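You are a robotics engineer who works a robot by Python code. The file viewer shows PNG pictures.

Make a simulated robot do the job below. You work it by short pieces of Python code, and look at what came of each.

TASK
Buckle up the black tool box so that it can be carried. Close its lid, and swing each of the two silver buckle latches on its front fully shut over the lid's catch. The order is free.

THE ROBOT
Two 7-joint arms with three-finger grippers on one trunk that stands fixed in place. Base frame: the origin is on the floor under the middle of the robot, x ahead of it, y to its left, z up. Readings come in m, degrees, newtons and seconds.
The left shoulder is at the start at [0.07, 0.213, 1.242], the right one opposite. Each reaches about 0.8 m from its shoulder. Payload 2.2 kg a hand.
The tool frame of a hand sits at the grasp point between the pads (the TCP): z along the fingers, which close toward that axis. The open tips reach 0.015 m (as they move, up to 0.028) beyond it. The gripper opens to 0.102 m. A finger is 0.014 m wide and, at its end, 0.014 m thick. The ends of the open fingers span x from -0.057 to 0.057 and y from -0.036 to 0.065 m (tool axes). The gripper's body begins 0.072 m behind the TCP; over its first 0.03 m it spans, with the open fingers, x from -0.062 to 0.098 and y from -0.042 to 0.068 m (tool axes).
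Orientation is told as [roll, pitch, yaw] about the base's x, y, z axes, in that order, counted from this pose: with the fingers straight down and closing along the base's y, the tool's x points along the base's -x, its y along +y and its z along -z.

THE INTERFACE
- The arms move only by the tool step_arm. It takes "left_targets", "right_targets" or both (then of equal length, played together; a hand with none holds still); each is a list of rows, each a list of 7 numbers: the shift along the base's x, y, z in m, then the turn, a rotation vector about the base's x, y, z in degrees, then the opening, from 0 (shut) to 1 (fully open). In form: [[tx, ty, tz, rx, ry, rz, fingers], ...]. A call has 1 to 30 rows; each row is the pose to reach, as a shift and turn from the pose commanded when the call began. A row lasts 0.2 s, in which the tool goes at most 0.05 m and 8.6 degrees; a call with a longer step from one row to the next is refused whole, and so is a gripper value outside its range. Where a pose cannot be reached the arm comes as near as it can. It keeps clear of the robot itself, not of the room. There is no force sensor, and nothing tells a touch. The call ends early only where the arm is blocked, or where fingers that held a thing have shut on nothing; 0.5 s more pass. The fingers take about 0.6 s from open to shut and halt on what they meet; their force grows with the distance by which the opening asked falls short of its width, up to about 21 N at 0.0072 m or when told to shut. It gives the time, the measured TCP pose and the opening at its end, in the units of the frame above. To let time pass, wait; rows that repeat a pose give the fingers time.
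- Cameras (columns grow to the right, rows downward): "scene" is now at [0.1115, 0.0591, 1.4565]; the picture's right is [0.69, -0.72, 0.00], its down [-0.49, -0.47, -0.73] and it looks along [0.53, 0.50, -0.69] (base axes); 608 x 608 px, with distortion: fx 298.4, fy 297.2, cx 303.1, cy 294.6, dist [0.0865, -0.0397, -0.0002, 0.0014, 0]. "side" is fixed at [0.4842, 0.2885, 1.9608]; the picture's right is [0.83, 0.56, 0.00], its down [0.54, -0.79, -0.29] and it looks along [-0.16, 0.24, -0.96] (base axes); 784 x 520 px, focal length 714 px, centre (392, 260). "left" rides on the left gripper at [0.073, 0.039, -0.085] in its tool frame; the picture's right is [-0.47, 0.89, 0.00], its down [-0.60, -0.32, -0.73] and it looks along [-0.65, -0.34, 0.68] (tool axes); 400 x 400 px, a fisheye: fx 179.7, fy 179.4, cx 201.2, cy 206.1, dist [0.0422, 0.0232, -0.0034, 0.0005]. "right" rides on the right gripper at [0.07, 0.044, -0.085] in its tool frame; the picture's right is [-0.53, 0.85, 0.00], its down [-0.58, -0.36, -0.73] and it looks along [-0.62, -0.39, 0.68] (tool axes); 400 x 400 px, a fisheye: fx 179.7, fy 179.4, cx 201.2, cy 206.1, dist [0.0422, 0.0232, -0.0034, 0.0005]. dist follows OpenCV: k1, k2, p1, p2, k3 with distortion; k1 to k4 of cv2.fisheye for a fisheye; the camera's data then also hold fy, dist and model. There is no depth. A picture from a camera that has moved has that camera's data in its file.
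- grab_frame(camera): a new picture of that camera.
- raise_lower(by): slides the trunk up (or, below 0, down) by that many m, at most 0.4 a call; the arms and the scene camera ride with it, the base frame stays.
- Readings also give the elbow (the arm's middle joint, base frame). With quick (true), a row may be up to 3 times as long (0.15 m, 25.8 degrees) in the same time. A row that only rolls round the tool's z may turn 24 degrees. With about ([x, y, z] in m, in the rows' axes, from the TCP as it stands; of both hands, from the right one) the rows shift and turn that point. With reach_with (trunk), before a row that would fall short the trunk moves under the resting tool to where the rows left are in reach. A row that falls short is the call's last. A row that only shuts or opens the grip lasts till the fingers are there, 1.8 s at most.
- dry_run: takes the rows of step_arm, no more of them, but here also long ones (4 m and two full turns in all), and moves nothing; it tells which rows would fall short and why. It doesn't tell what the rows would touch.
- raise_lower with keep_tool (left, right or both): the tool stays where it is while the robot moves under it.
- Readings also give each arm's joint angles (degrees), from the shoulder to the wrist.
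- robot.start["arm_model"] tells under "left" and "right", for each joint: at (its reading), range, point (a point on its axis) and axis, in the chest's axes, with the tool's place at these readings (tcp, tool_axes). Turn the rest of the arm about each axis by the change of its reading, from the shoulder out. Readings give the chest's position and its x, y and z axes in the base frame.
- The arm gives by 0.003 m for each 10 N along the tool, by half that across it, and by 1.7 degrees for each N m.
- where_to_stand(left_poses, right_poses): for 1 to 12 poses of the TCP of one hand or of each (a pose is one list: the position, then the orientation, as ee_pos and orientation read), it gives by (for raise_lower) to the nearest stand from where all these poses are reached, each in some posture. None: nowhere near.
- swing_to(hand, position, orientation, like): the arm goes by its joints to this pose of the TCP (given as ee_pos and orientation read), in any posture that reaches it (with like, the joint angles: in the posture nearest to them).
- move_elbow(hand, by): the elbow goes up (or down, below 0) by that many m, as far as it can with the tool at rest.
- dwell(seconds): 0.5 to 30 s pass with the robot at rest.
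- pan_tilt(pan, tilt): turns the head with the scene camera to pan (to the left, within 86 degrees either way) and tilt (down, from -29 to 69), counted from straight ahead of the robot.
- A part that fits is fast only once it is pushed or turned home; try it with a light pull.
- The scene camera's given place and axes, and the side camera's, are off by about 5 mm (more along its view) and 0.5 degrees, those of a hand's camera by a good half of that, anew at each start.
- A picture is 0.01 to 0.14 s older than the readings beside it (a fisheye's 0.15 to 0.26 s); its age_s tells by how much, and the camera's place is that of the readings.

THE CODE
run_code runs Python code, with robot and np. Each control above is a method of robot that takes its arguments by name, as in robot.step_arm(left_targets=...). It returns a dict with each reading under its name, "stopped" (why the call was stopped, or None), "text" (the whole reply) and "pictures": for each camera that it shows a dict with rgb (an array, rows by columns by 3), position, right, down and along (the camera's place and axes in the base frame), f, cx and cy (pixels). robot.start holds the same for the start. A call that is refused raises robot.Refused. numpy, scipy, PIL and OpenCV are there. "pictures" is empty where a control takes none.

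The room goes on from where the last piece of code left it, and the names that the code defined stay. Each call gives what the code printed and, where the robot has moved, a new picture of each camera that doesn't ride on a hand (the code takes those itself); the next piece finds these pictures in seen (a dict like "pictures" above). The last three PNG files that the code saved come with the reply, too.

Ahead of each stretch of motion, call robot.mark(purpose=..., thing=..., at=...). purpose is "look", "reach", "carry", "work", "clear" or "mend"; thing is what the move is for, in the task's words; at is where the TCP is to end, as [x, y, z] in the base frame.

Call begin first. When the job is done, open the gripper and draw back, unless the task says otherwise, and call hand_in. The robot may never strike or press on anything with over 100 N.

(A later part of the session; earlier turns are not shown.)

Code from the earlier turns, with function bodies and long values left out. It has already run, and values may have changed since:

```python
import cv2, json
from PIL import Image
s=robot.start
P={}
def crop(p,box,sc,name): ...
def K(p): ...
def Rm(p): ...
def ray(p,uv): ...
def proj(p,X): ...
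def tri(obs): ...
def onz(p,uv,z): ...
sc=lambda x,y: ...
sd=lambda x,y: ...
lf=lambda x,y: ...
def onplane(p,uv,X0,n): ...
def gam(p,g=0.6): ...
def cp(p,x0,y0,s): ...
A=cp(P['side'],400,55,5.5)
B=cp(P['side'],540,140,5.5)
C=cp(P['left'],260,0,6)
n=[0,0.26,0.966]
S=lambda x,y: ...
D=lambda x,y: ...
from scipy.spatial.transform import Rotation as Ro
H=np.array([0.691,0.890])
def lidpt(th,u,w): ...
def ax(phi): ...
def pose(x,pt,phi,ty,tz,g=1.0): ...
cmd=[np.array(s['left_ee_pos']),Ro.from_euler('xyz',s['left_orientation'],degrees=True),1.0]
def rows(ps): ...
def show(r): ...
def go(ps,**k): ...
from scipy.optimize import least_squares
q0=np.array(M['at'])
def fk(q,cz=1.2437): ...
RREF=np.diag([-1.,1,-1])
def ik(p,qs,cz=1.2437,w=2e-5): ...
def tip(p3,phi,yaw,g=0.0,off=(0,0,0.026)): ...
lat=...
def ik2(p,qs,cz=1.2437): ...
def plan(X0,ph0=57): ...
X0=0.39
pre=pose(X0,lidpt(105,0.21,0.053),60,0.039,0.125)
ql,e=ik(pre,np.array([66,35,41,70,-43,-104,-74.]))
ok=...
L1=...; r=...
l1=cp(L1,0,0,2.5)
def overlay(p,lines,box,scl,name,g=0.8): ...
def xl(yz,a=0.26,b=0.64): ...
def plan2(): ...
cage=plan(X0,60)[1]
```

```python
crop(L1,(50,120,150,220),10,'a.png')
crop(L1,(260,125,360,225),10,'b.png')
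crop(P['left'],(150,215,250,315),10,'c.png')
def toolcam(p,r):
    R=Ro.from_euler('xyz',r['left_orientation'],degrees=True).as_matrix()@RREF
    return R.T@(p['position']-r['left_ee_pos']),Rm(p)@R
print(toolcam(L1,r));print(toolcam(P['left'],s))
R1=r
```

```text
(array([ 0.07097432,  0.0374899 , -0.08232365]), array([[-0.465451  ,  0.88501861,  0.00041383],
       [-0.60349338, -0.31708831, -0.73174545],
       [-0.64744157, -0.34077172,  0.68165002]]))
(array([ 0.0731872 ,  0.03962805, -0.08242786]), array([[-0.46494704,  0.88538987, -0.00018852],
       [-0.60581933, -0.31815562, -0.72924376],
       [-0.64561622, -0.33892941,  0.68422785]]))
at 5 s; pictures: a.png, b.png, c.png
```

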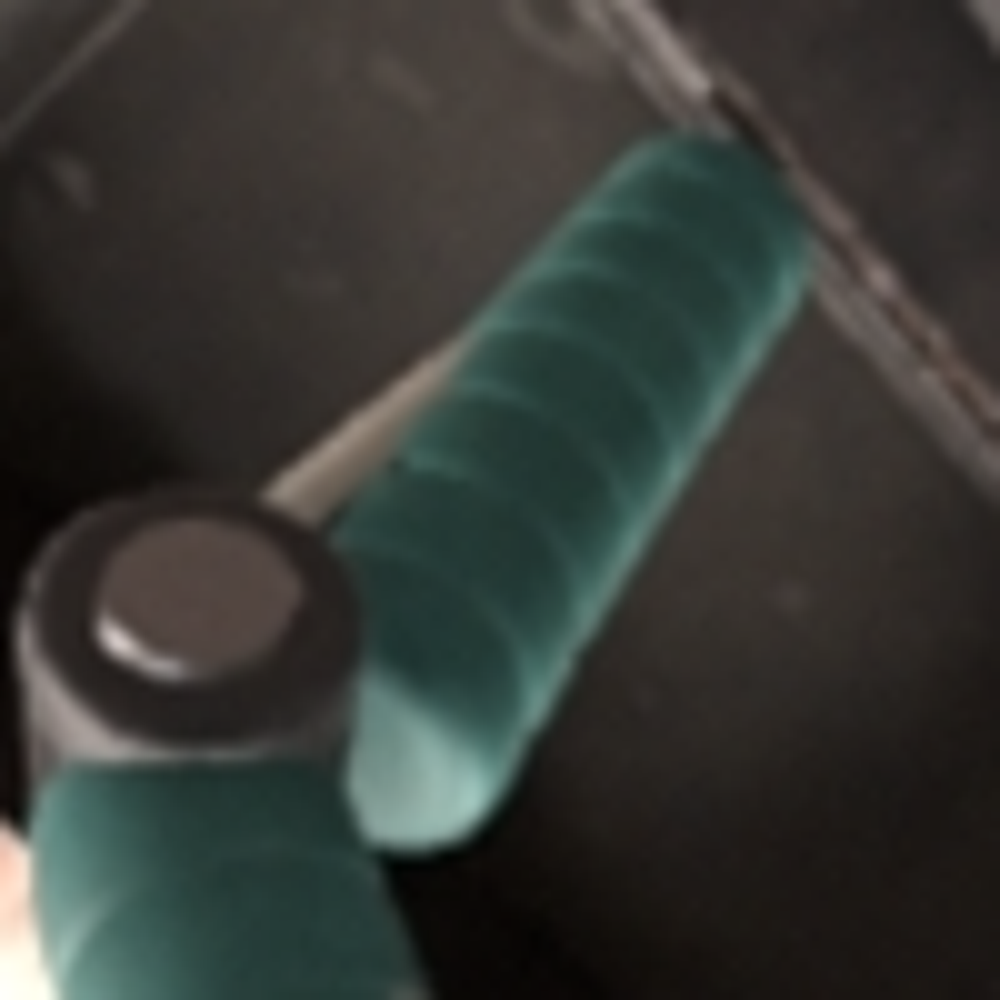

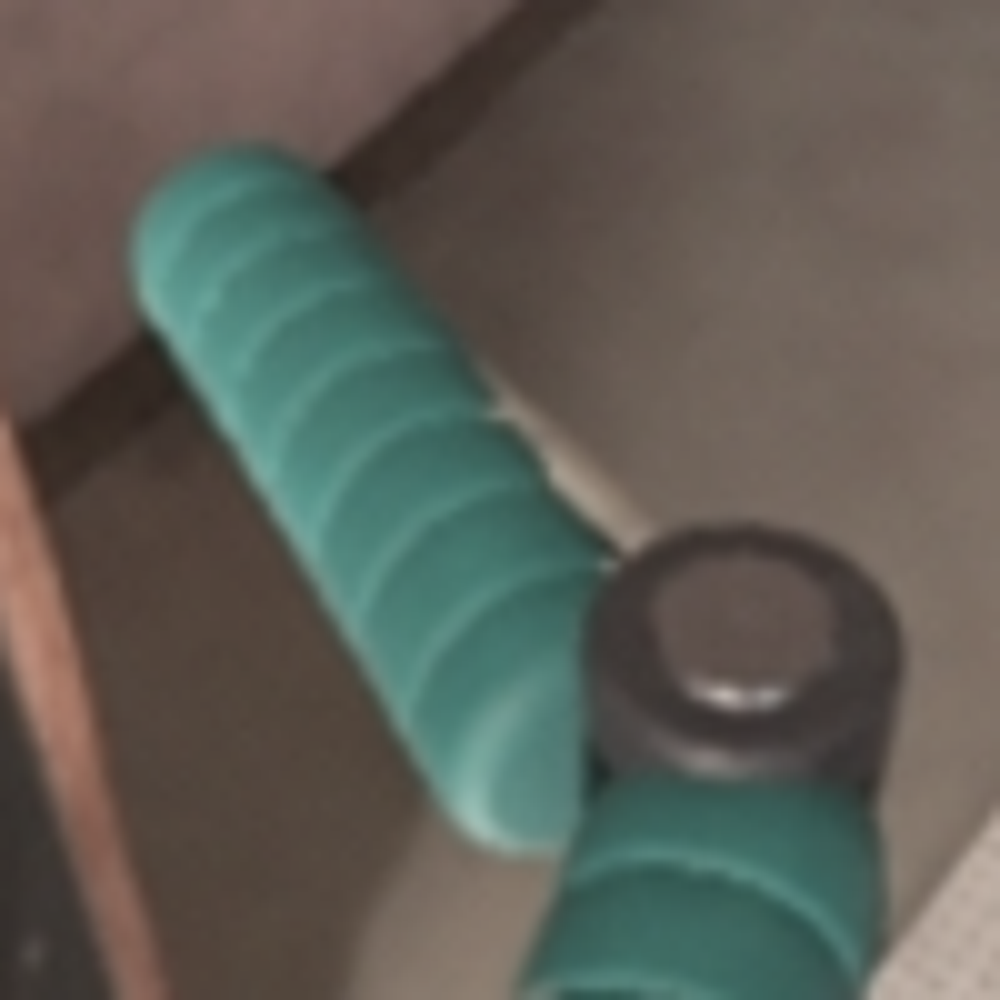

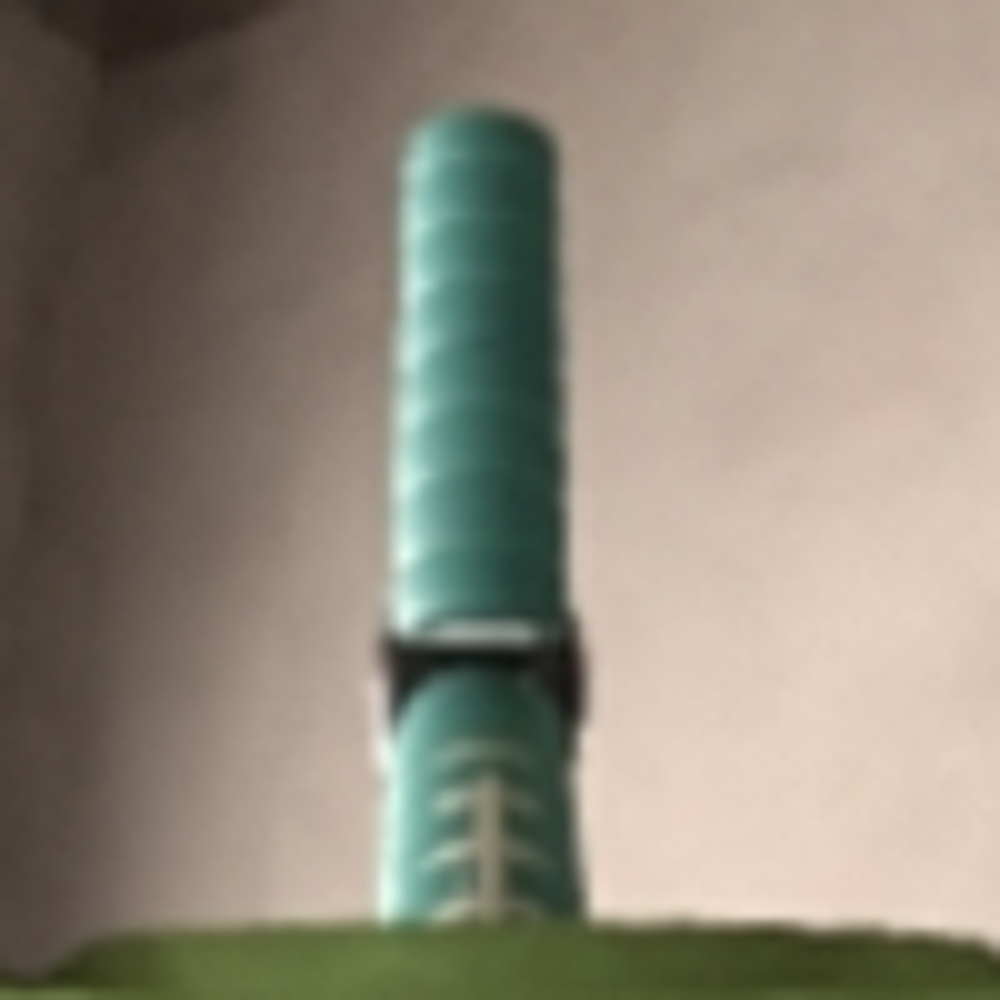

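```python
tc0=np.array([0.0725,0.039,-0.0824]);tR0=Ro.from_matrix((toolcam(L1,R1)[1]+toolcam(P['left'],s)[1])/2).as_matrix()
def px(x0,y0,l): return [(x0+(a+.5)/10-.5,y0+(b+.5)/10-.5) for a,b in l]
sil={-30:px(50,120,[(500,300),(560,228),(620,165),(690,130),(760,165),(808,235),(790,318),(700,455),(600,615),(540,725)]),
     90:px(260,125,[(400,740),(300,555),(200,385),(133,265),(170,180),(250,143),(325,180),(390,270),(450,355)]),
     210:px(150,215,[(392,560),(396,350),(402,170),(430,118),(480,103),(535,120),(558,170),(564,350),(567,560)])}
def mk(pos,Rr,base): 
    d=dict(base);d.update(position=pos,right=Rr[0],down=Rr[1],along=Rr[2]);return d
def silres(tc,tR,rad,zt,fr=0.007):
    c=mk(tc,tR,L1);out=[]
    for a,l in sil.items():
        cx=rad*np.array([np.cos(np.radians(a)),np.sin(np.radians(a))])
        for uv in l:
            o,d=ray(c,uv);X=o+np.linspace(0.05,0.22,700)[:,None]*d
            qq=np.stack([np.linalg.norm(X[:,:2]-cx,axis=1)-(fr-0.003),X[:,2]-(zt-0.003)],1)
            out.append((np.linalg.norm(np.maximum(qq,0),axis=1)+np.minimum(qq.max(1),0)-0.003).min())
    return np.array(out)
obs={'ffr':[sc(898,466),sd(600,973),lf(641,396),l1(346,657)],'bfr':[sc(720,363),sd(769,680),lf(783,345),l1(483,549)],
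'fnr':[sc(447,789),lf(507,82),l1(25,412)],'lidfar':[sc(645,96),sd(958,490),lf(925,424),l1(653,630)],
'lidnear':[sc(92,300),sd(277,94),l1(284,20)],'cn':[l1(456,217),sd(423,158),sc(234,237)],'cf':[sc(547,120),sd(816,383),lf(944,358),l1(643,580)],
'hf':[sc(836,561),sd(453,910),lf(610,338)],'tf':[sc(885,601),sd(404,989),lf(575,349)],'hn':[sc(587,744),lf(533,166)],'tn':[sc(638,796),sd(79,774),lf(488,184)],
'lipn':[l1(553,396),A(790,478),sc(357,193)],'lipf':[A(1040,617),C(729,660),sc(450,158),l1(603,501)],'s1':[l1(363,194),A(382,470),sc(256,432)],'s2':[B(470,528),C(510,732),sc(587,288),l1(546,490)],
'hfi':[B(153,727),C(310,655),sc(612,412)]}
def handcam(pos,ori,tc,tR):
    R=Ro.from_euler('xyz',ori,degrees=True).as_matrix()@RREF; return np.array(pos)+R@tc,tR@R.T
names=list(obs);Xi=np.array([tri(obs[k])[0] for k in names])
def cams(v):
    tc=tc0+v[0:3];tR=tR0@Ro.from_rotvec(v[3:6]).as_matrix()
    return {id(P['left']):mk(*handcam(s['left_ee_pos'],s['left_orientation'],tc,tR),P['left']),id(L1):mk(*handcam(pre[0],[30,0,0],tc,tR),L1),
     id(P['scene']):mk(P['scene']['position']+v[6:9],Rm(P['scene'])@Ro.from_rotvec(v[9:12]).as_matrix(),P['scene']),
     id(P['side']):mk(P['side']['position']+v[12:15],Rm(P['side'])@Ro.from_rotvec(v[15:18]).as_matrix(),P['side'])},tc,tR
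T0=np.array(s['left_ee_pos'])
def f(v):
    cs,tc,tR=cams(v);X=Xi+v[20:].reshape(-1,3);o=[silres(tc,tR,0.057+v[18],0.016+v[19])/0.0005]
    for k,x in zip(names,X):
        for p,uv in obs[k]: o.append((proj(cs[id(p)],x)[0]-uv)/0.8)
    for off,uv in [((-0.0494,-0.0285,-0.016),(110+520/4.5-.4,858/4.5-.4)),((0.0494,-0.0285,-0.016),(110+775/4.5-.4,768/4.5-.4))]:
        o.append((proj(cs[id(P['scene'])],T0+off)[0]-uv)/1.2)
    o+= [v[0:3]/0.003,v[3:6]/0.005,v[6:9]/0.005,v[9:12]/0.008,v[12:15]/0.006,v[15:18]/0.008,v[18:20]/0.001]
    return np.concatenate(o)
res=least_squares(f,np.zeros(20+Xi.size),diff_step=None,x_scale=1e-3,loss='soft_l1',max_nfev=25)
V=res.x;print(V[:20].round(4),np.abs(res.fun).mean());CS,TC,TR=cams(V);print(TC)
for k,x in zip(names,Xi+V[20:].reshape(-1,3)): print(k,x.round(4))
```

```text
[-0.0038 -0.0025  0.0005 -0.0015  0.0032  0.0023 -0.001   0.0004  0.0024 -0.0048  0.0035  0.0007  0.0006  0.0046 -0.0107  0.0021 -0.007   0.0123  0.0014  0.0003] 0.4483738111241628
[ 0.06871258  0.03648883 -0.08189867]
ffr [0.6405 0.4802 0.9033]
bfr [0.6408 0.676  0.9044]
fnr [0.2549 0.482  0.9008]
lidfar [0.6432 0.7385 1.1003]
lidnear [0.2557 0.7373 1.1041]
cn [0.338  0.7475 1.1058]
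cf [0.5603 0.7444 1.1095]
hf [0.5583 0.4692 0.8761]
tf [0.5577 0.4187 0.87  ]
hn [0.3383 0.4689 0.8734]
tn [0.3353 0.4185 0.8718]
lipn [0.4165 0.745  1.1069]
lipf [0.4825 0.7438 1.1083]
s1 [0.3106 0.7568 0.9728]
s2 [0.5782 0.7526 0.9673]
hfi [0.5384 0.6823 0.9068]
at 5 s; pictures: none, as the robot has not moved
```

```python
H=np.array([0.685,0.901]);U=0.206;W=0.051
def interp(a,b,n):
    dR=(b[1]*a[1].inv()).as_rotvec()
    return [(a[0]+(b[0]-a[0])*t,Ro.from_rotvec(dR*t)*a[1],a[2]+(b[2]-a[2])*t) for t in (np.arange(1,n+1)/n if np.isscalar(n) else n)]
def hand():
    r=robot.grab_frame(camera='left');p=r['pictures']['left']
    d=mk(*handcam(cmd[0],cmd[1].as_euler('xyz',degrees=True),TC,TR),p);d['raw']=p;d['cmd']=list(cmd);return d
cage=pose(X0,lidpt(105,U,W),60,0.038,-0.012)
print(cage[0])
robot.mark(purpose='reach',thing="tool box's lid",at=cage[0].round(3).tolist())
r=go(interp(tuple(cmd),cage,[0.2,0.47,0.72,0.9,1.0]))
L2=hand()
overlay(L2,[xl(lidpt(105,U+0.001,0)),xl(lidpt(105,U,W)),xl(H),xl((0.480,0.901))],(0,0,400,400),2.5,'c.png')
```

```text
[0.39       0.76066998 1.05738864]
{'stopped': None, 't': 6.3, 'left_ee_pos': [0.3904, 0.7603, 1.057], 'left_orientation': [30.0, -0.1, 0.3], 'left_grip_width': 0.1, 'left_joint angles': [67.1, 34.3, 57.8, 52.9, -53.4, -81.4, -73.6], 'left_elbow': [0.2917, 0.4045, 1.165], 'chest position': [0.0009, -0.0004, 1.244]}
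at 6 s; pictures: scene, side, c.png
```

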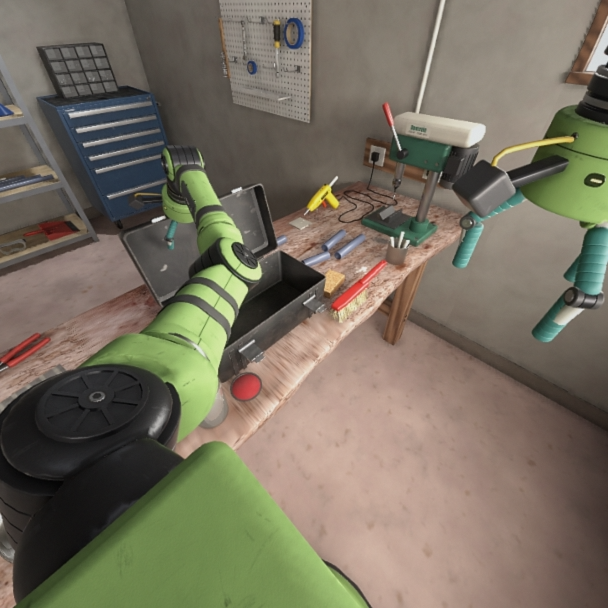

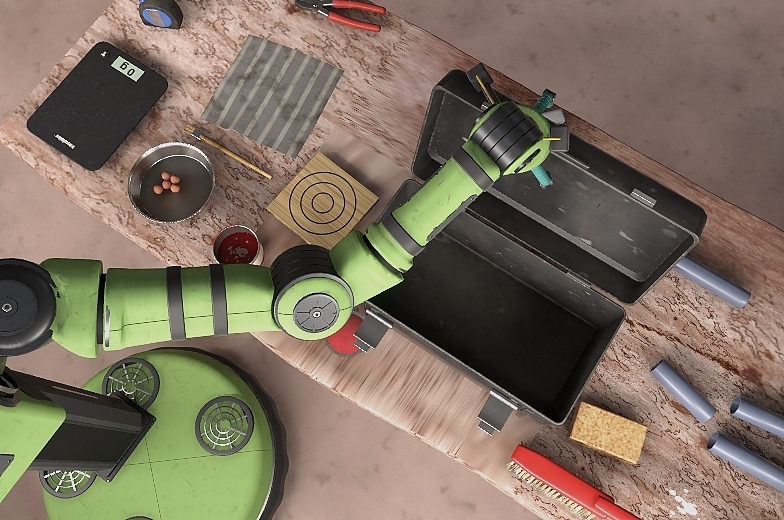

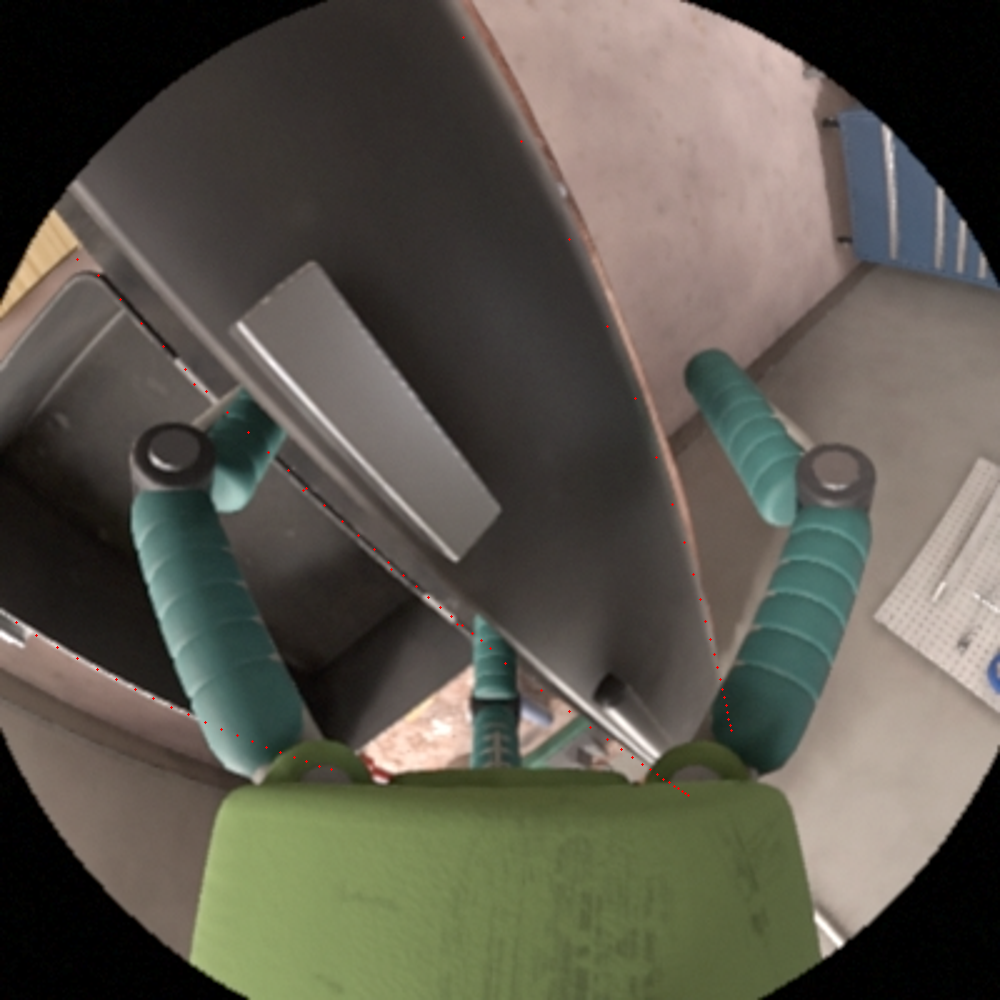

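```python
l2=cp(L2,0,0,2.5)
obs.update({'c1':[l2(315,261),l1(444,168),A(465,256)],'c2':[l2(501,510),l1(494,253),A(577,320)],'c3':[l2(456,562),l1(470,267),A(556,357)],'c4':[l2(231,328),l1(419,183),A(444,292)],
 'bnr':[l2(84,273),l1(205,215),sc(272,612),(P['side'],(406,180))],'ffl':[l2(312,672),l1(335,587)]})
del obs['ffl']
names=list(obs);Xi=np.array([tri(obs[k])[0] for k in names])
_c=cams
def cams(v):
    cs,tc,tR=_c(v);cs[id(L2)]=mk(*handcam(cage[0],[30,0,0],tc,tR),L2);return cs,tc,tR
res=least_squares(f,np.r_[V[:20],np.zeros(Xi.size)],x_scale=1e-3,loss='soft_l1',max_nfev=30)
V=res.x;print(V[:20].round(4),np.abs(res.fun).mean());CS,TC,TR=cams(V);print(TC)
for k,x in zip(names,Xi+V[20:].reshape(-1,3)): print(k,x.round(4))
```

```text
[-0.0041 -0.003   0.0014  0.002   0.0035  0.0027 -0.0015 -0.0001  0.0033 -0.0035  0.0028  0.0012 -0.0005  0.005  -0.0115  0.0015 -0.0045  0.0131  0.0011  0.0007] 0.5195864906429815
[ 0.06835202  0.03595404 -0.08097809]
ffr [0.6426 0.4815 0.9004]
bfr [0.643  0.6777 0.9017]
fnr [0.2552 0.483  0.8981]
lidfar [0.6449 0.7395 1.099 ]
lidnear [0.2562 0.7378 1.1032]
cn [0.3387 0.7485 1.1041]
cf [0.5617 0.7455 1.1083]
hf [0.5603 0.4706 0.8724]
tf [0.5597 0.4199 0.8661]
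hn [0.3391 0.4703 0.8697]
tn [0.3364 0.4199 0.8674]
lipn [0.4176 0.7461 1.1054]
lipf [0.4837 0.7449 1.1069]
s1 [0.3114 0.7584 0.9703]
s2 [0.58   0.7544 0.9651]
hfi [0.5404 0.6844 0.9035]
c1 [0.3224 0.7546 1.1027]
c2 [0.3554 0.7541 1.1049]
c3 [0.3573 0.7458 1.1045]
c4 [0.3223 0.745  1.1005]
bnr [0.2533 0.6797 0.8964]
at 6 s; pictures: none, as the robot has not moved
```

```python
from scipy.interpolate import PchipInterpolator as Pc
H=np.array([0.684,0.902]);U=0.205;W=0.051
ths=[11.5,30,45,60,74,90,105]
fphi=Pc(ths,[10,27,39,50,58,60,60]);ftz=Pc(ths,[-0.008,-0.006,-0.004,-0.003,-0.004,-0.010,-0.013])
seq=[105,101,96,91,86,81,77,73,69,64,58,52,46,40,34,28,23,18.5,15,12.7,11.5]
ps=[pose(X0,lidpt(t,U,W),float(fphi(t)),0.051,float(ftz(t))) for t in seq]
Y,Z=ax(10);print(ps[-1][0],'finger underside',ps[-1][0][1:]-0.036*Y-0.002*Z)
d=robot.dry_run(left_targets=rows(ps));print(d['text'])
if 'every row' in d['text']:
    robot.mark(purpose='work',thing="tool box's lid",at=ps[-1][0].round(3).tolist())
    r=go(ps)
    L3=hand()
    overlay(L3,[xl(lidpt(5.4,U+0.001,0)),xl((0.480,0.900))],(0,0,400,400),2.5,'c.png')
```

```text
[0.39       0.49230561 0.94123221] finger underside [0.48408466 0.90612642]
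every row is in reach
{'stopped': None, 't': 11.3, 'left_ee_pos': [0.3897, 0.4921, 0.9403], 'left_orientation': [80.2, 0.1, 0.0], 'left_grip_width': 0.1, 'left_joint angles': [7.0, -9.6, 22.4, 99.0, -86.4, -68.9, -16.5], 'left_elbow': [0.133, 0.1763, 0.9481], 'chest position': [0.0014, -0.0005, 1.2436]}
at 11 s; pictures: scene, side, c.png
```

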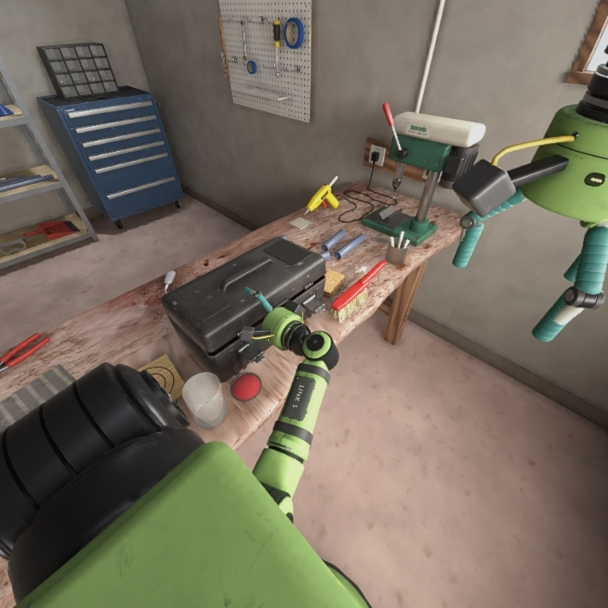

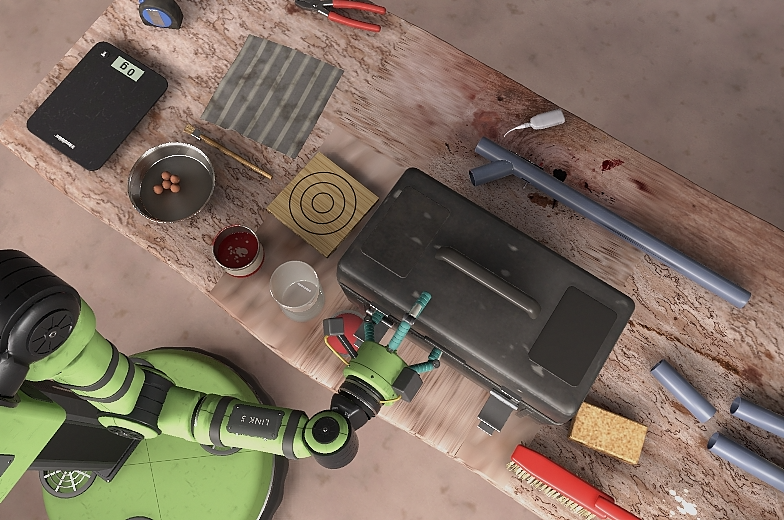

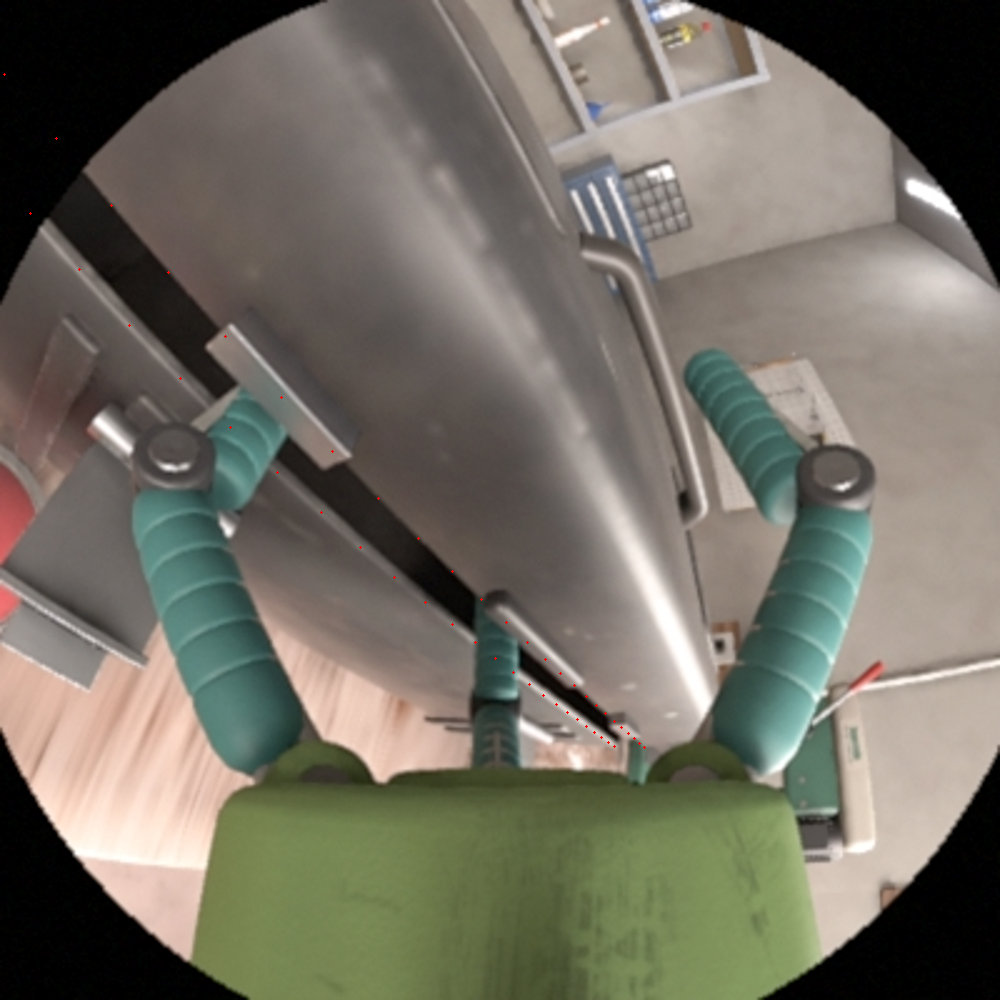

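```python
SIDE=CS[id(P['side'])];SCN=CS[id(P['scene'])]
crop(gam(L3,0.9),(0,130,150,290),6.5,'a.png')
crop(P['side'],(340,295,410,365),14,'b.png')
crop(gam(L3,0.9),(160,260,260,320),10,'c.png')
```

```text
at 11 s; pictures: a.png, b.png, c.png
```

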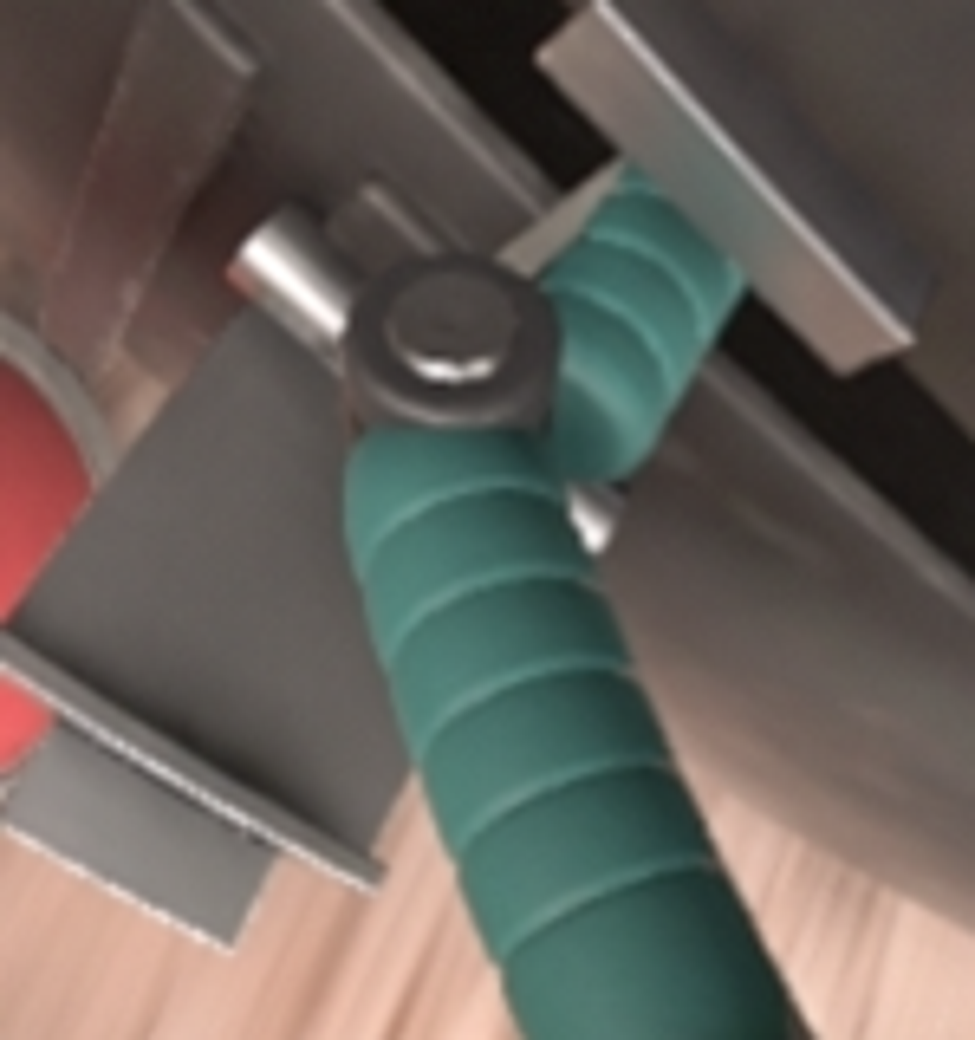

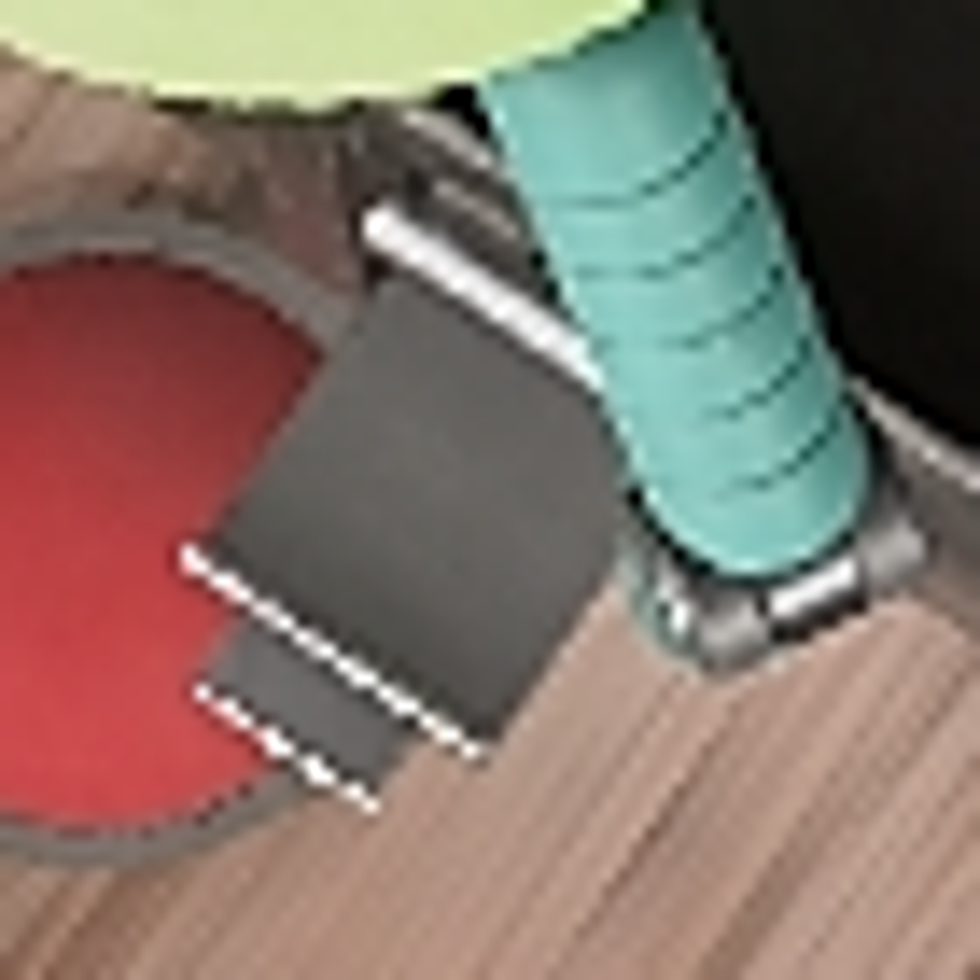

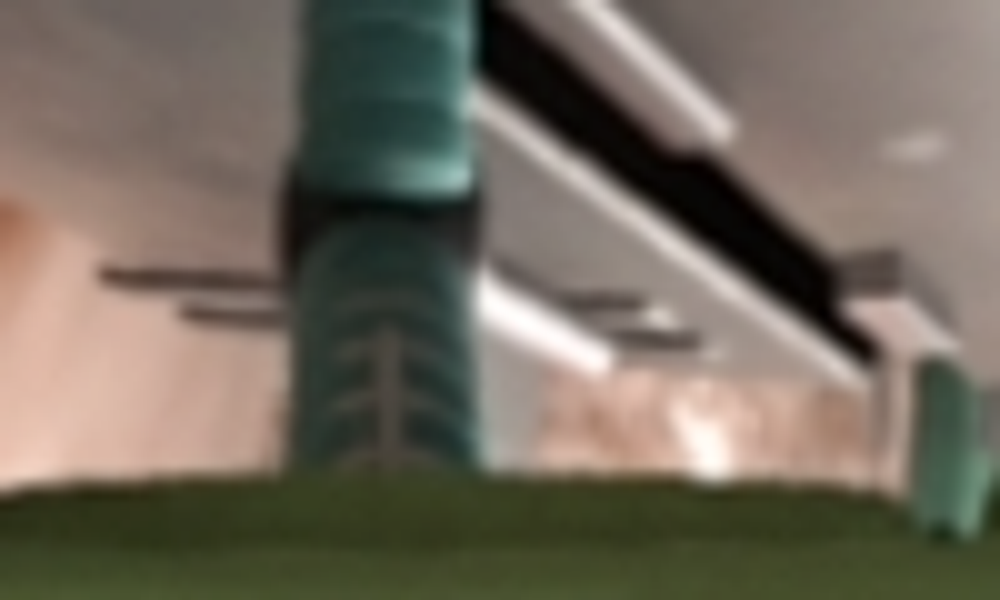

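```python
a3=cp(L3,0,130,6.5);b3=cp(SIDE,340,295,14);s3=cp(SCN,215,320,14);b4=cp(SIDE,465,380,14)
print('tab +x',tri([a3(232,950),b3(375,808),s3(690,540)]))
print('tab -x',tri([a3(0,826),b3(196,688),s3(585,603)]))
print('hook +x',tri([a3(378,892),b3(484,760),s3(683,440)]))
print('barrel -x',tri([a3(258,250),b3(368,218),s3(335,432)]))
print('barrel +x',tri([a3(606,528),s3(555,285)]))
print('plate root -x',tri([a3(247,308),b3(385,272)]))
for nm,o,x in [('catch tl',a3(600,2),0.3224),('catch bl',a3(533,57),0.3224),('catch tr',a3(914,343),0.357),('catch br',a3(840,377),0.357),('catch back r',a3(935,280),0.357),('hookbase',a3(365,853),0.3585),('hooktop',a3(386,868),0.3585)]:
    print(nm,onplane(*o,[x,0,0],[1,0,0]).round(4))
for nm,o,z in [('barrel',b4(352,160),0.872),('barrel',b4(733,408),0.872),('hook',b4(170,518),0.877),('hook',b4(494,728),0.877),('tab',b4(168,645),0.866),('tab',b4(378,783),0.866),('n barrel',b3(368,218),0.872),('n hook',b3(180,552),0.877),('n hook',b3(484,760),0.877),('n tab',b3(375,808),0.866)]:
    print(nm,onz(*o,z).round(4))
print('bench',onplane(*cp(L3,0,0,2.5)(400,703),[0,0.482,0],[0,1,0]))
for yaw in (0,-10,-20):
  for phi in (15,25):
    l=[tip((X0,0.40,0.93),10,0),tip((0.339,0.40,0.84),phi,yaw),tip((0.339,0.44,0.84),phi,yaw),tip((0.339,0.475,0.90),phi,yaw),tip((0.45,0.40,0.87),phi,-15),tip((0.560,0.40,0.84),phi,-15),tip((0.56,0.44,0.84),phi,-15),tip((0.56,0.475,0.90),phi,-10)]
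    print(yaw,phi,robot.dry_run(left_targets=rows(l))['text'])
```

```text
tab +x (array([0.3492, 0.4188, 0.86  ]), [0.002, 0.0016, 0.0012])
tab -x (array([0.326 , 0.4185, 0.8651]), [0.0011, 0.0015, 0.0007])
hook +x (array([0.3573, 0.4289, 0.8705]), [0.0017, 0.0012, 0.0011])
barrel -x (array([0.3148, 0.4708, 0.8748]), [0.0013, 0.0022, 0.0015])
barrel +x (array([0.3707, 0.4844, 0.8499]), [0.0011, 0.0011])
plate root -x (array([0.3181, 0.4676, 0.8727]), [0.0008, 0.0008])
catch tl [0.3224 0.4751 0.9286]
catch bl [0.3224 0.5142 0.8704]
catch tr [0.357  0.4772 0.9265]
catch br [0.357  0.4765 0.9178]
catch back r [0.357  0.4855 0.9246]
hookbase [0.3585 0.433  0.8623]
hooktop [0.3585 0.4318 0.871 ]
barrel [0.5357 0.4709 0.872 ]
barrel [0.5827 0.4707 0.872 ]
hook [0.5386 0.4277 0.877 ]
hook [0.5781 0.4279 0.877 ]
tab [0.5459 0.4177 0.866 ]
tab [0.5717 0.4177 0.866 ]
n barrel [0.3123 0.4721 0.872 ]
n hook [0.3167 0.4293 0.877 ]
n hook [0.3569 0.4284 0.877 ]
n tab [0.3486 0.419  0.866 ]
bench [0.54364088 0.482      0.78413427]
0 15 every row is in reach
0 25 every row is in reach
-10 15 every row is in reach
-10 25 every row is in reach
-20 15 every row is in reach
-20 25 every row is in reach
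at 11 s; pictures: scene, side
```

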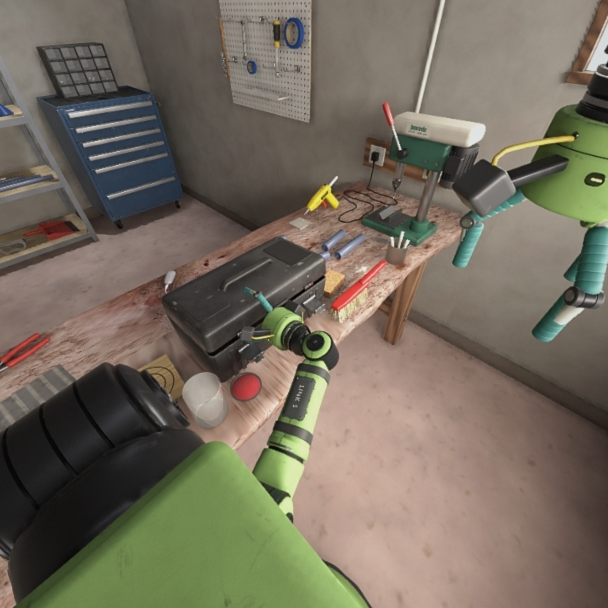

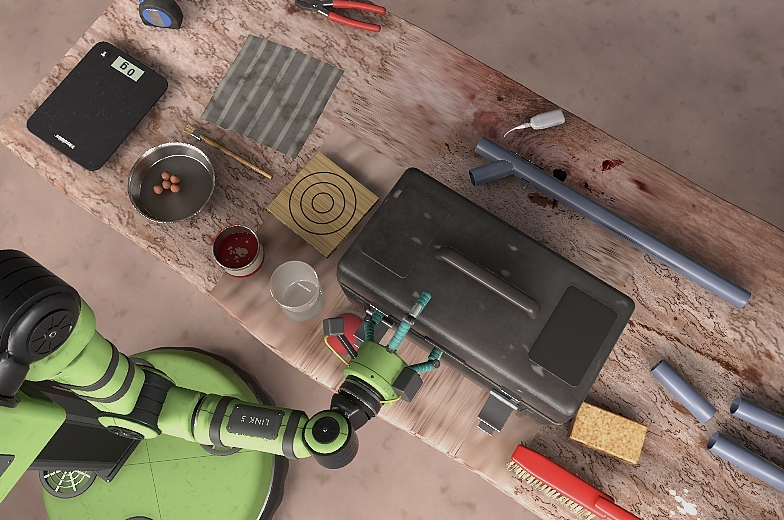

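```python
R10=cmd[1]
ps=[(np.array([X0,y,z]),R10,1.0) for y,z in [(0.483,0.941),(0.473,0.941),(0.4675,0.940),(0.4665,0.935),(0.466,0.929),(0.462,0.925),(0.445,0.925)]]
robot.mark(purpose='clear',thing="tool box's lid",at=ps[-1][0].tolist())
r=go(ps)
L4=hand()
n0=tip((0.338,0.402,0.834),15,0)
Rr=lambda phi:Ro.from_euler('x',90-phi,degrees=True)
ps=[(np.array([0.385,0.42,0.925]),Rr(10.5),0.5),(np.array([0.374,0.393,0.918]),Rr(11.5),0.0),(np.array([0.36,0.377,0.898]),Rr(13),0.0),(np.array([0.347,0.372,0.872]),Rr(14),0.0),(np.array([0.340,0.373,0.851]),Rr(15),0.0),n0]
if r['stopped'] is None:
    robot.mark(purpose='reach',thing='near silver buckle latch',at=n0[0].round(3).tolist())
    r=go(ps)
L5=hand()
crop(gam(L4,0.9),(0,0,400,400),2.5,'b.png')
crop(gam(L5,0.9),(0,0,400,400),2.5,'c.png')
```

```text
{'stopped': None, 't': 13.2, 'left_ee_pos': [0.3892, 0.4494, 0.939], 'left_orientation': [82.5, -0.4, 0.3], 'left_grip_width': 0.0981, 'left_joint angles': [4.5, -9.4, 13.9, 97.9, -90.1, -76.8, -11.8], 'left_elbow': [0.1193, 0.1736, 0.9456], 'chest position': [-0.0023, -0.0007, 1.2424]}
{'stopped': 'stopped in row 5 (left hand): the arm was blocked; the commanded pose is now the measured one', 't': 14.5, 'left_ee_pos': [0.3724, 0.3914, 0.9358], 'left_orientation': [82.1, -0.2, -0.1], 'left_grip_width': 0.0759, 'left_joint angles': [-0.9, -8.7, 1.3, 101.5, -90.7, -88.3, -10.4], 'left_elbow': [0.0932, 0.169, 0.9457], 'chest position': [-0.0005, 0.0005, 1.2412]}
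t: 14.5
left_ee_pos: [0.3724, 0.3914, 0.9358]
left_orientation: [82.1, -0.2, -0.1]
left_grip_width: 0.0759
left_joint angles: [-0.9, -8.7, 1.3, 101.5, -90.7, -88.3, -10.4]
left_elbow: [0.0932, 0.169, 0.9457]
right_ee_pos: [0.4079, 0.0625, 1.2797]
right_orientation: [-0.1, 0.0, 0.1]
right_grip_width: 0.0994
right_joint angles: [115.6, 0.0, -73.7, 72.3, -68.9, 111.8, -99.9]
right_elbow: [0.3343, -0.1872, 1.3794]
left joints allow a turn about the tool's z of: [160.0, -180.0]
trunk travel left (down, up): [-0.781, 0.159]
chest position: [-0.0005, 0.0005, 1.2412]
chest axes: [[1.0, 0.0, 0.0003], [0.0, 1.0, -0.0015], [-0.0003, 0.0015, 1.0]]
head pan, tilt: [43.8, 43.2]
stopped in row 5 (left hand): the arm was blocked; the commanded pose is now the measured one
at 15 s; pictures: scene, side, b.png, c.png
```

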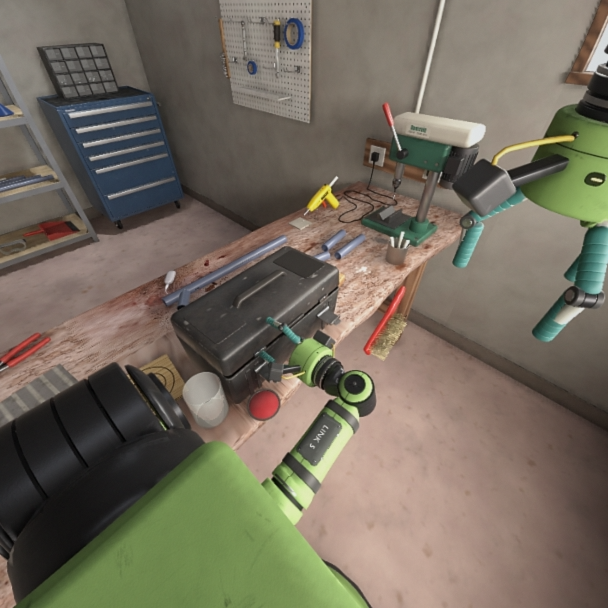

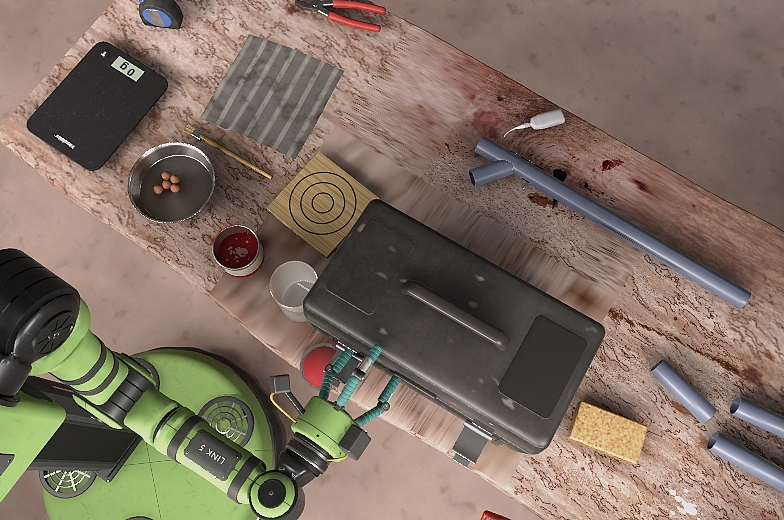

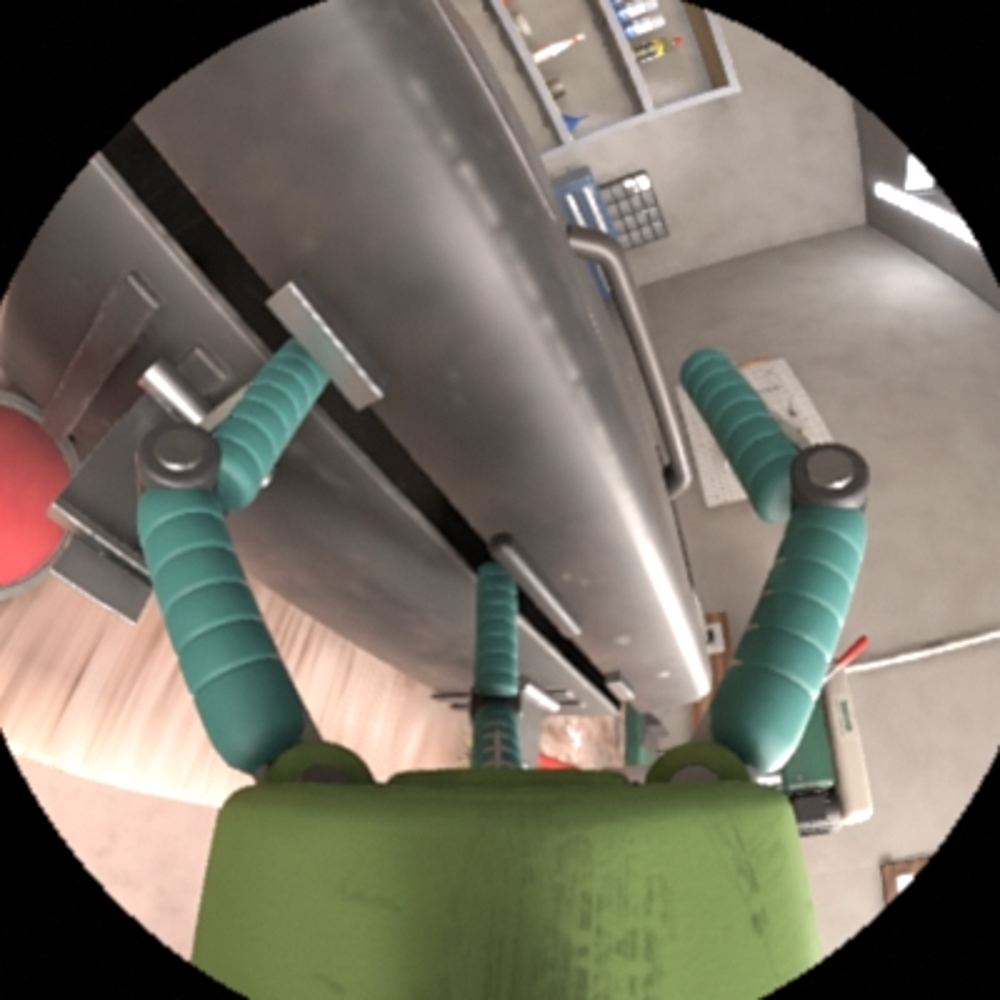

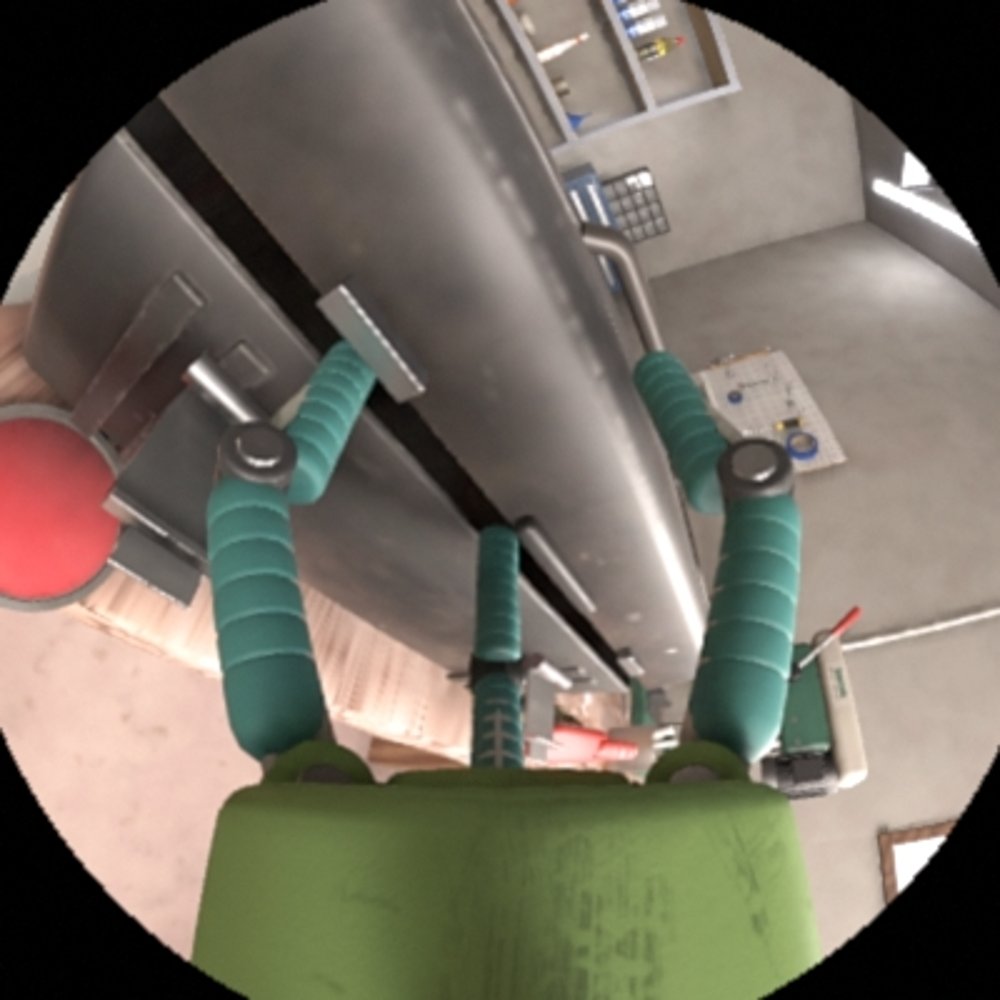

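```python
Q={}
for c in ['scene','side','left','right']:
    rr=robot.grab_frame(camera=c); Q[c]=rr['pictures'][c]
print(rr['text'])
cmd[:]=[np.array(r['left_ee_pos']),Ro.from_euler('xyz',r['left_orientation'],degrees=True),0.0]
crop(Q['scene'],(130,200,530,560),2.7,'a.png')
crop(Q['side'],(0,0,784,520),1.5,'b.png')
crop(Q['right'],(0,0,400,400),2.5,'c.png')
```

```text
taken
at 15 s; pictures: a.png, b.png, c.png
```

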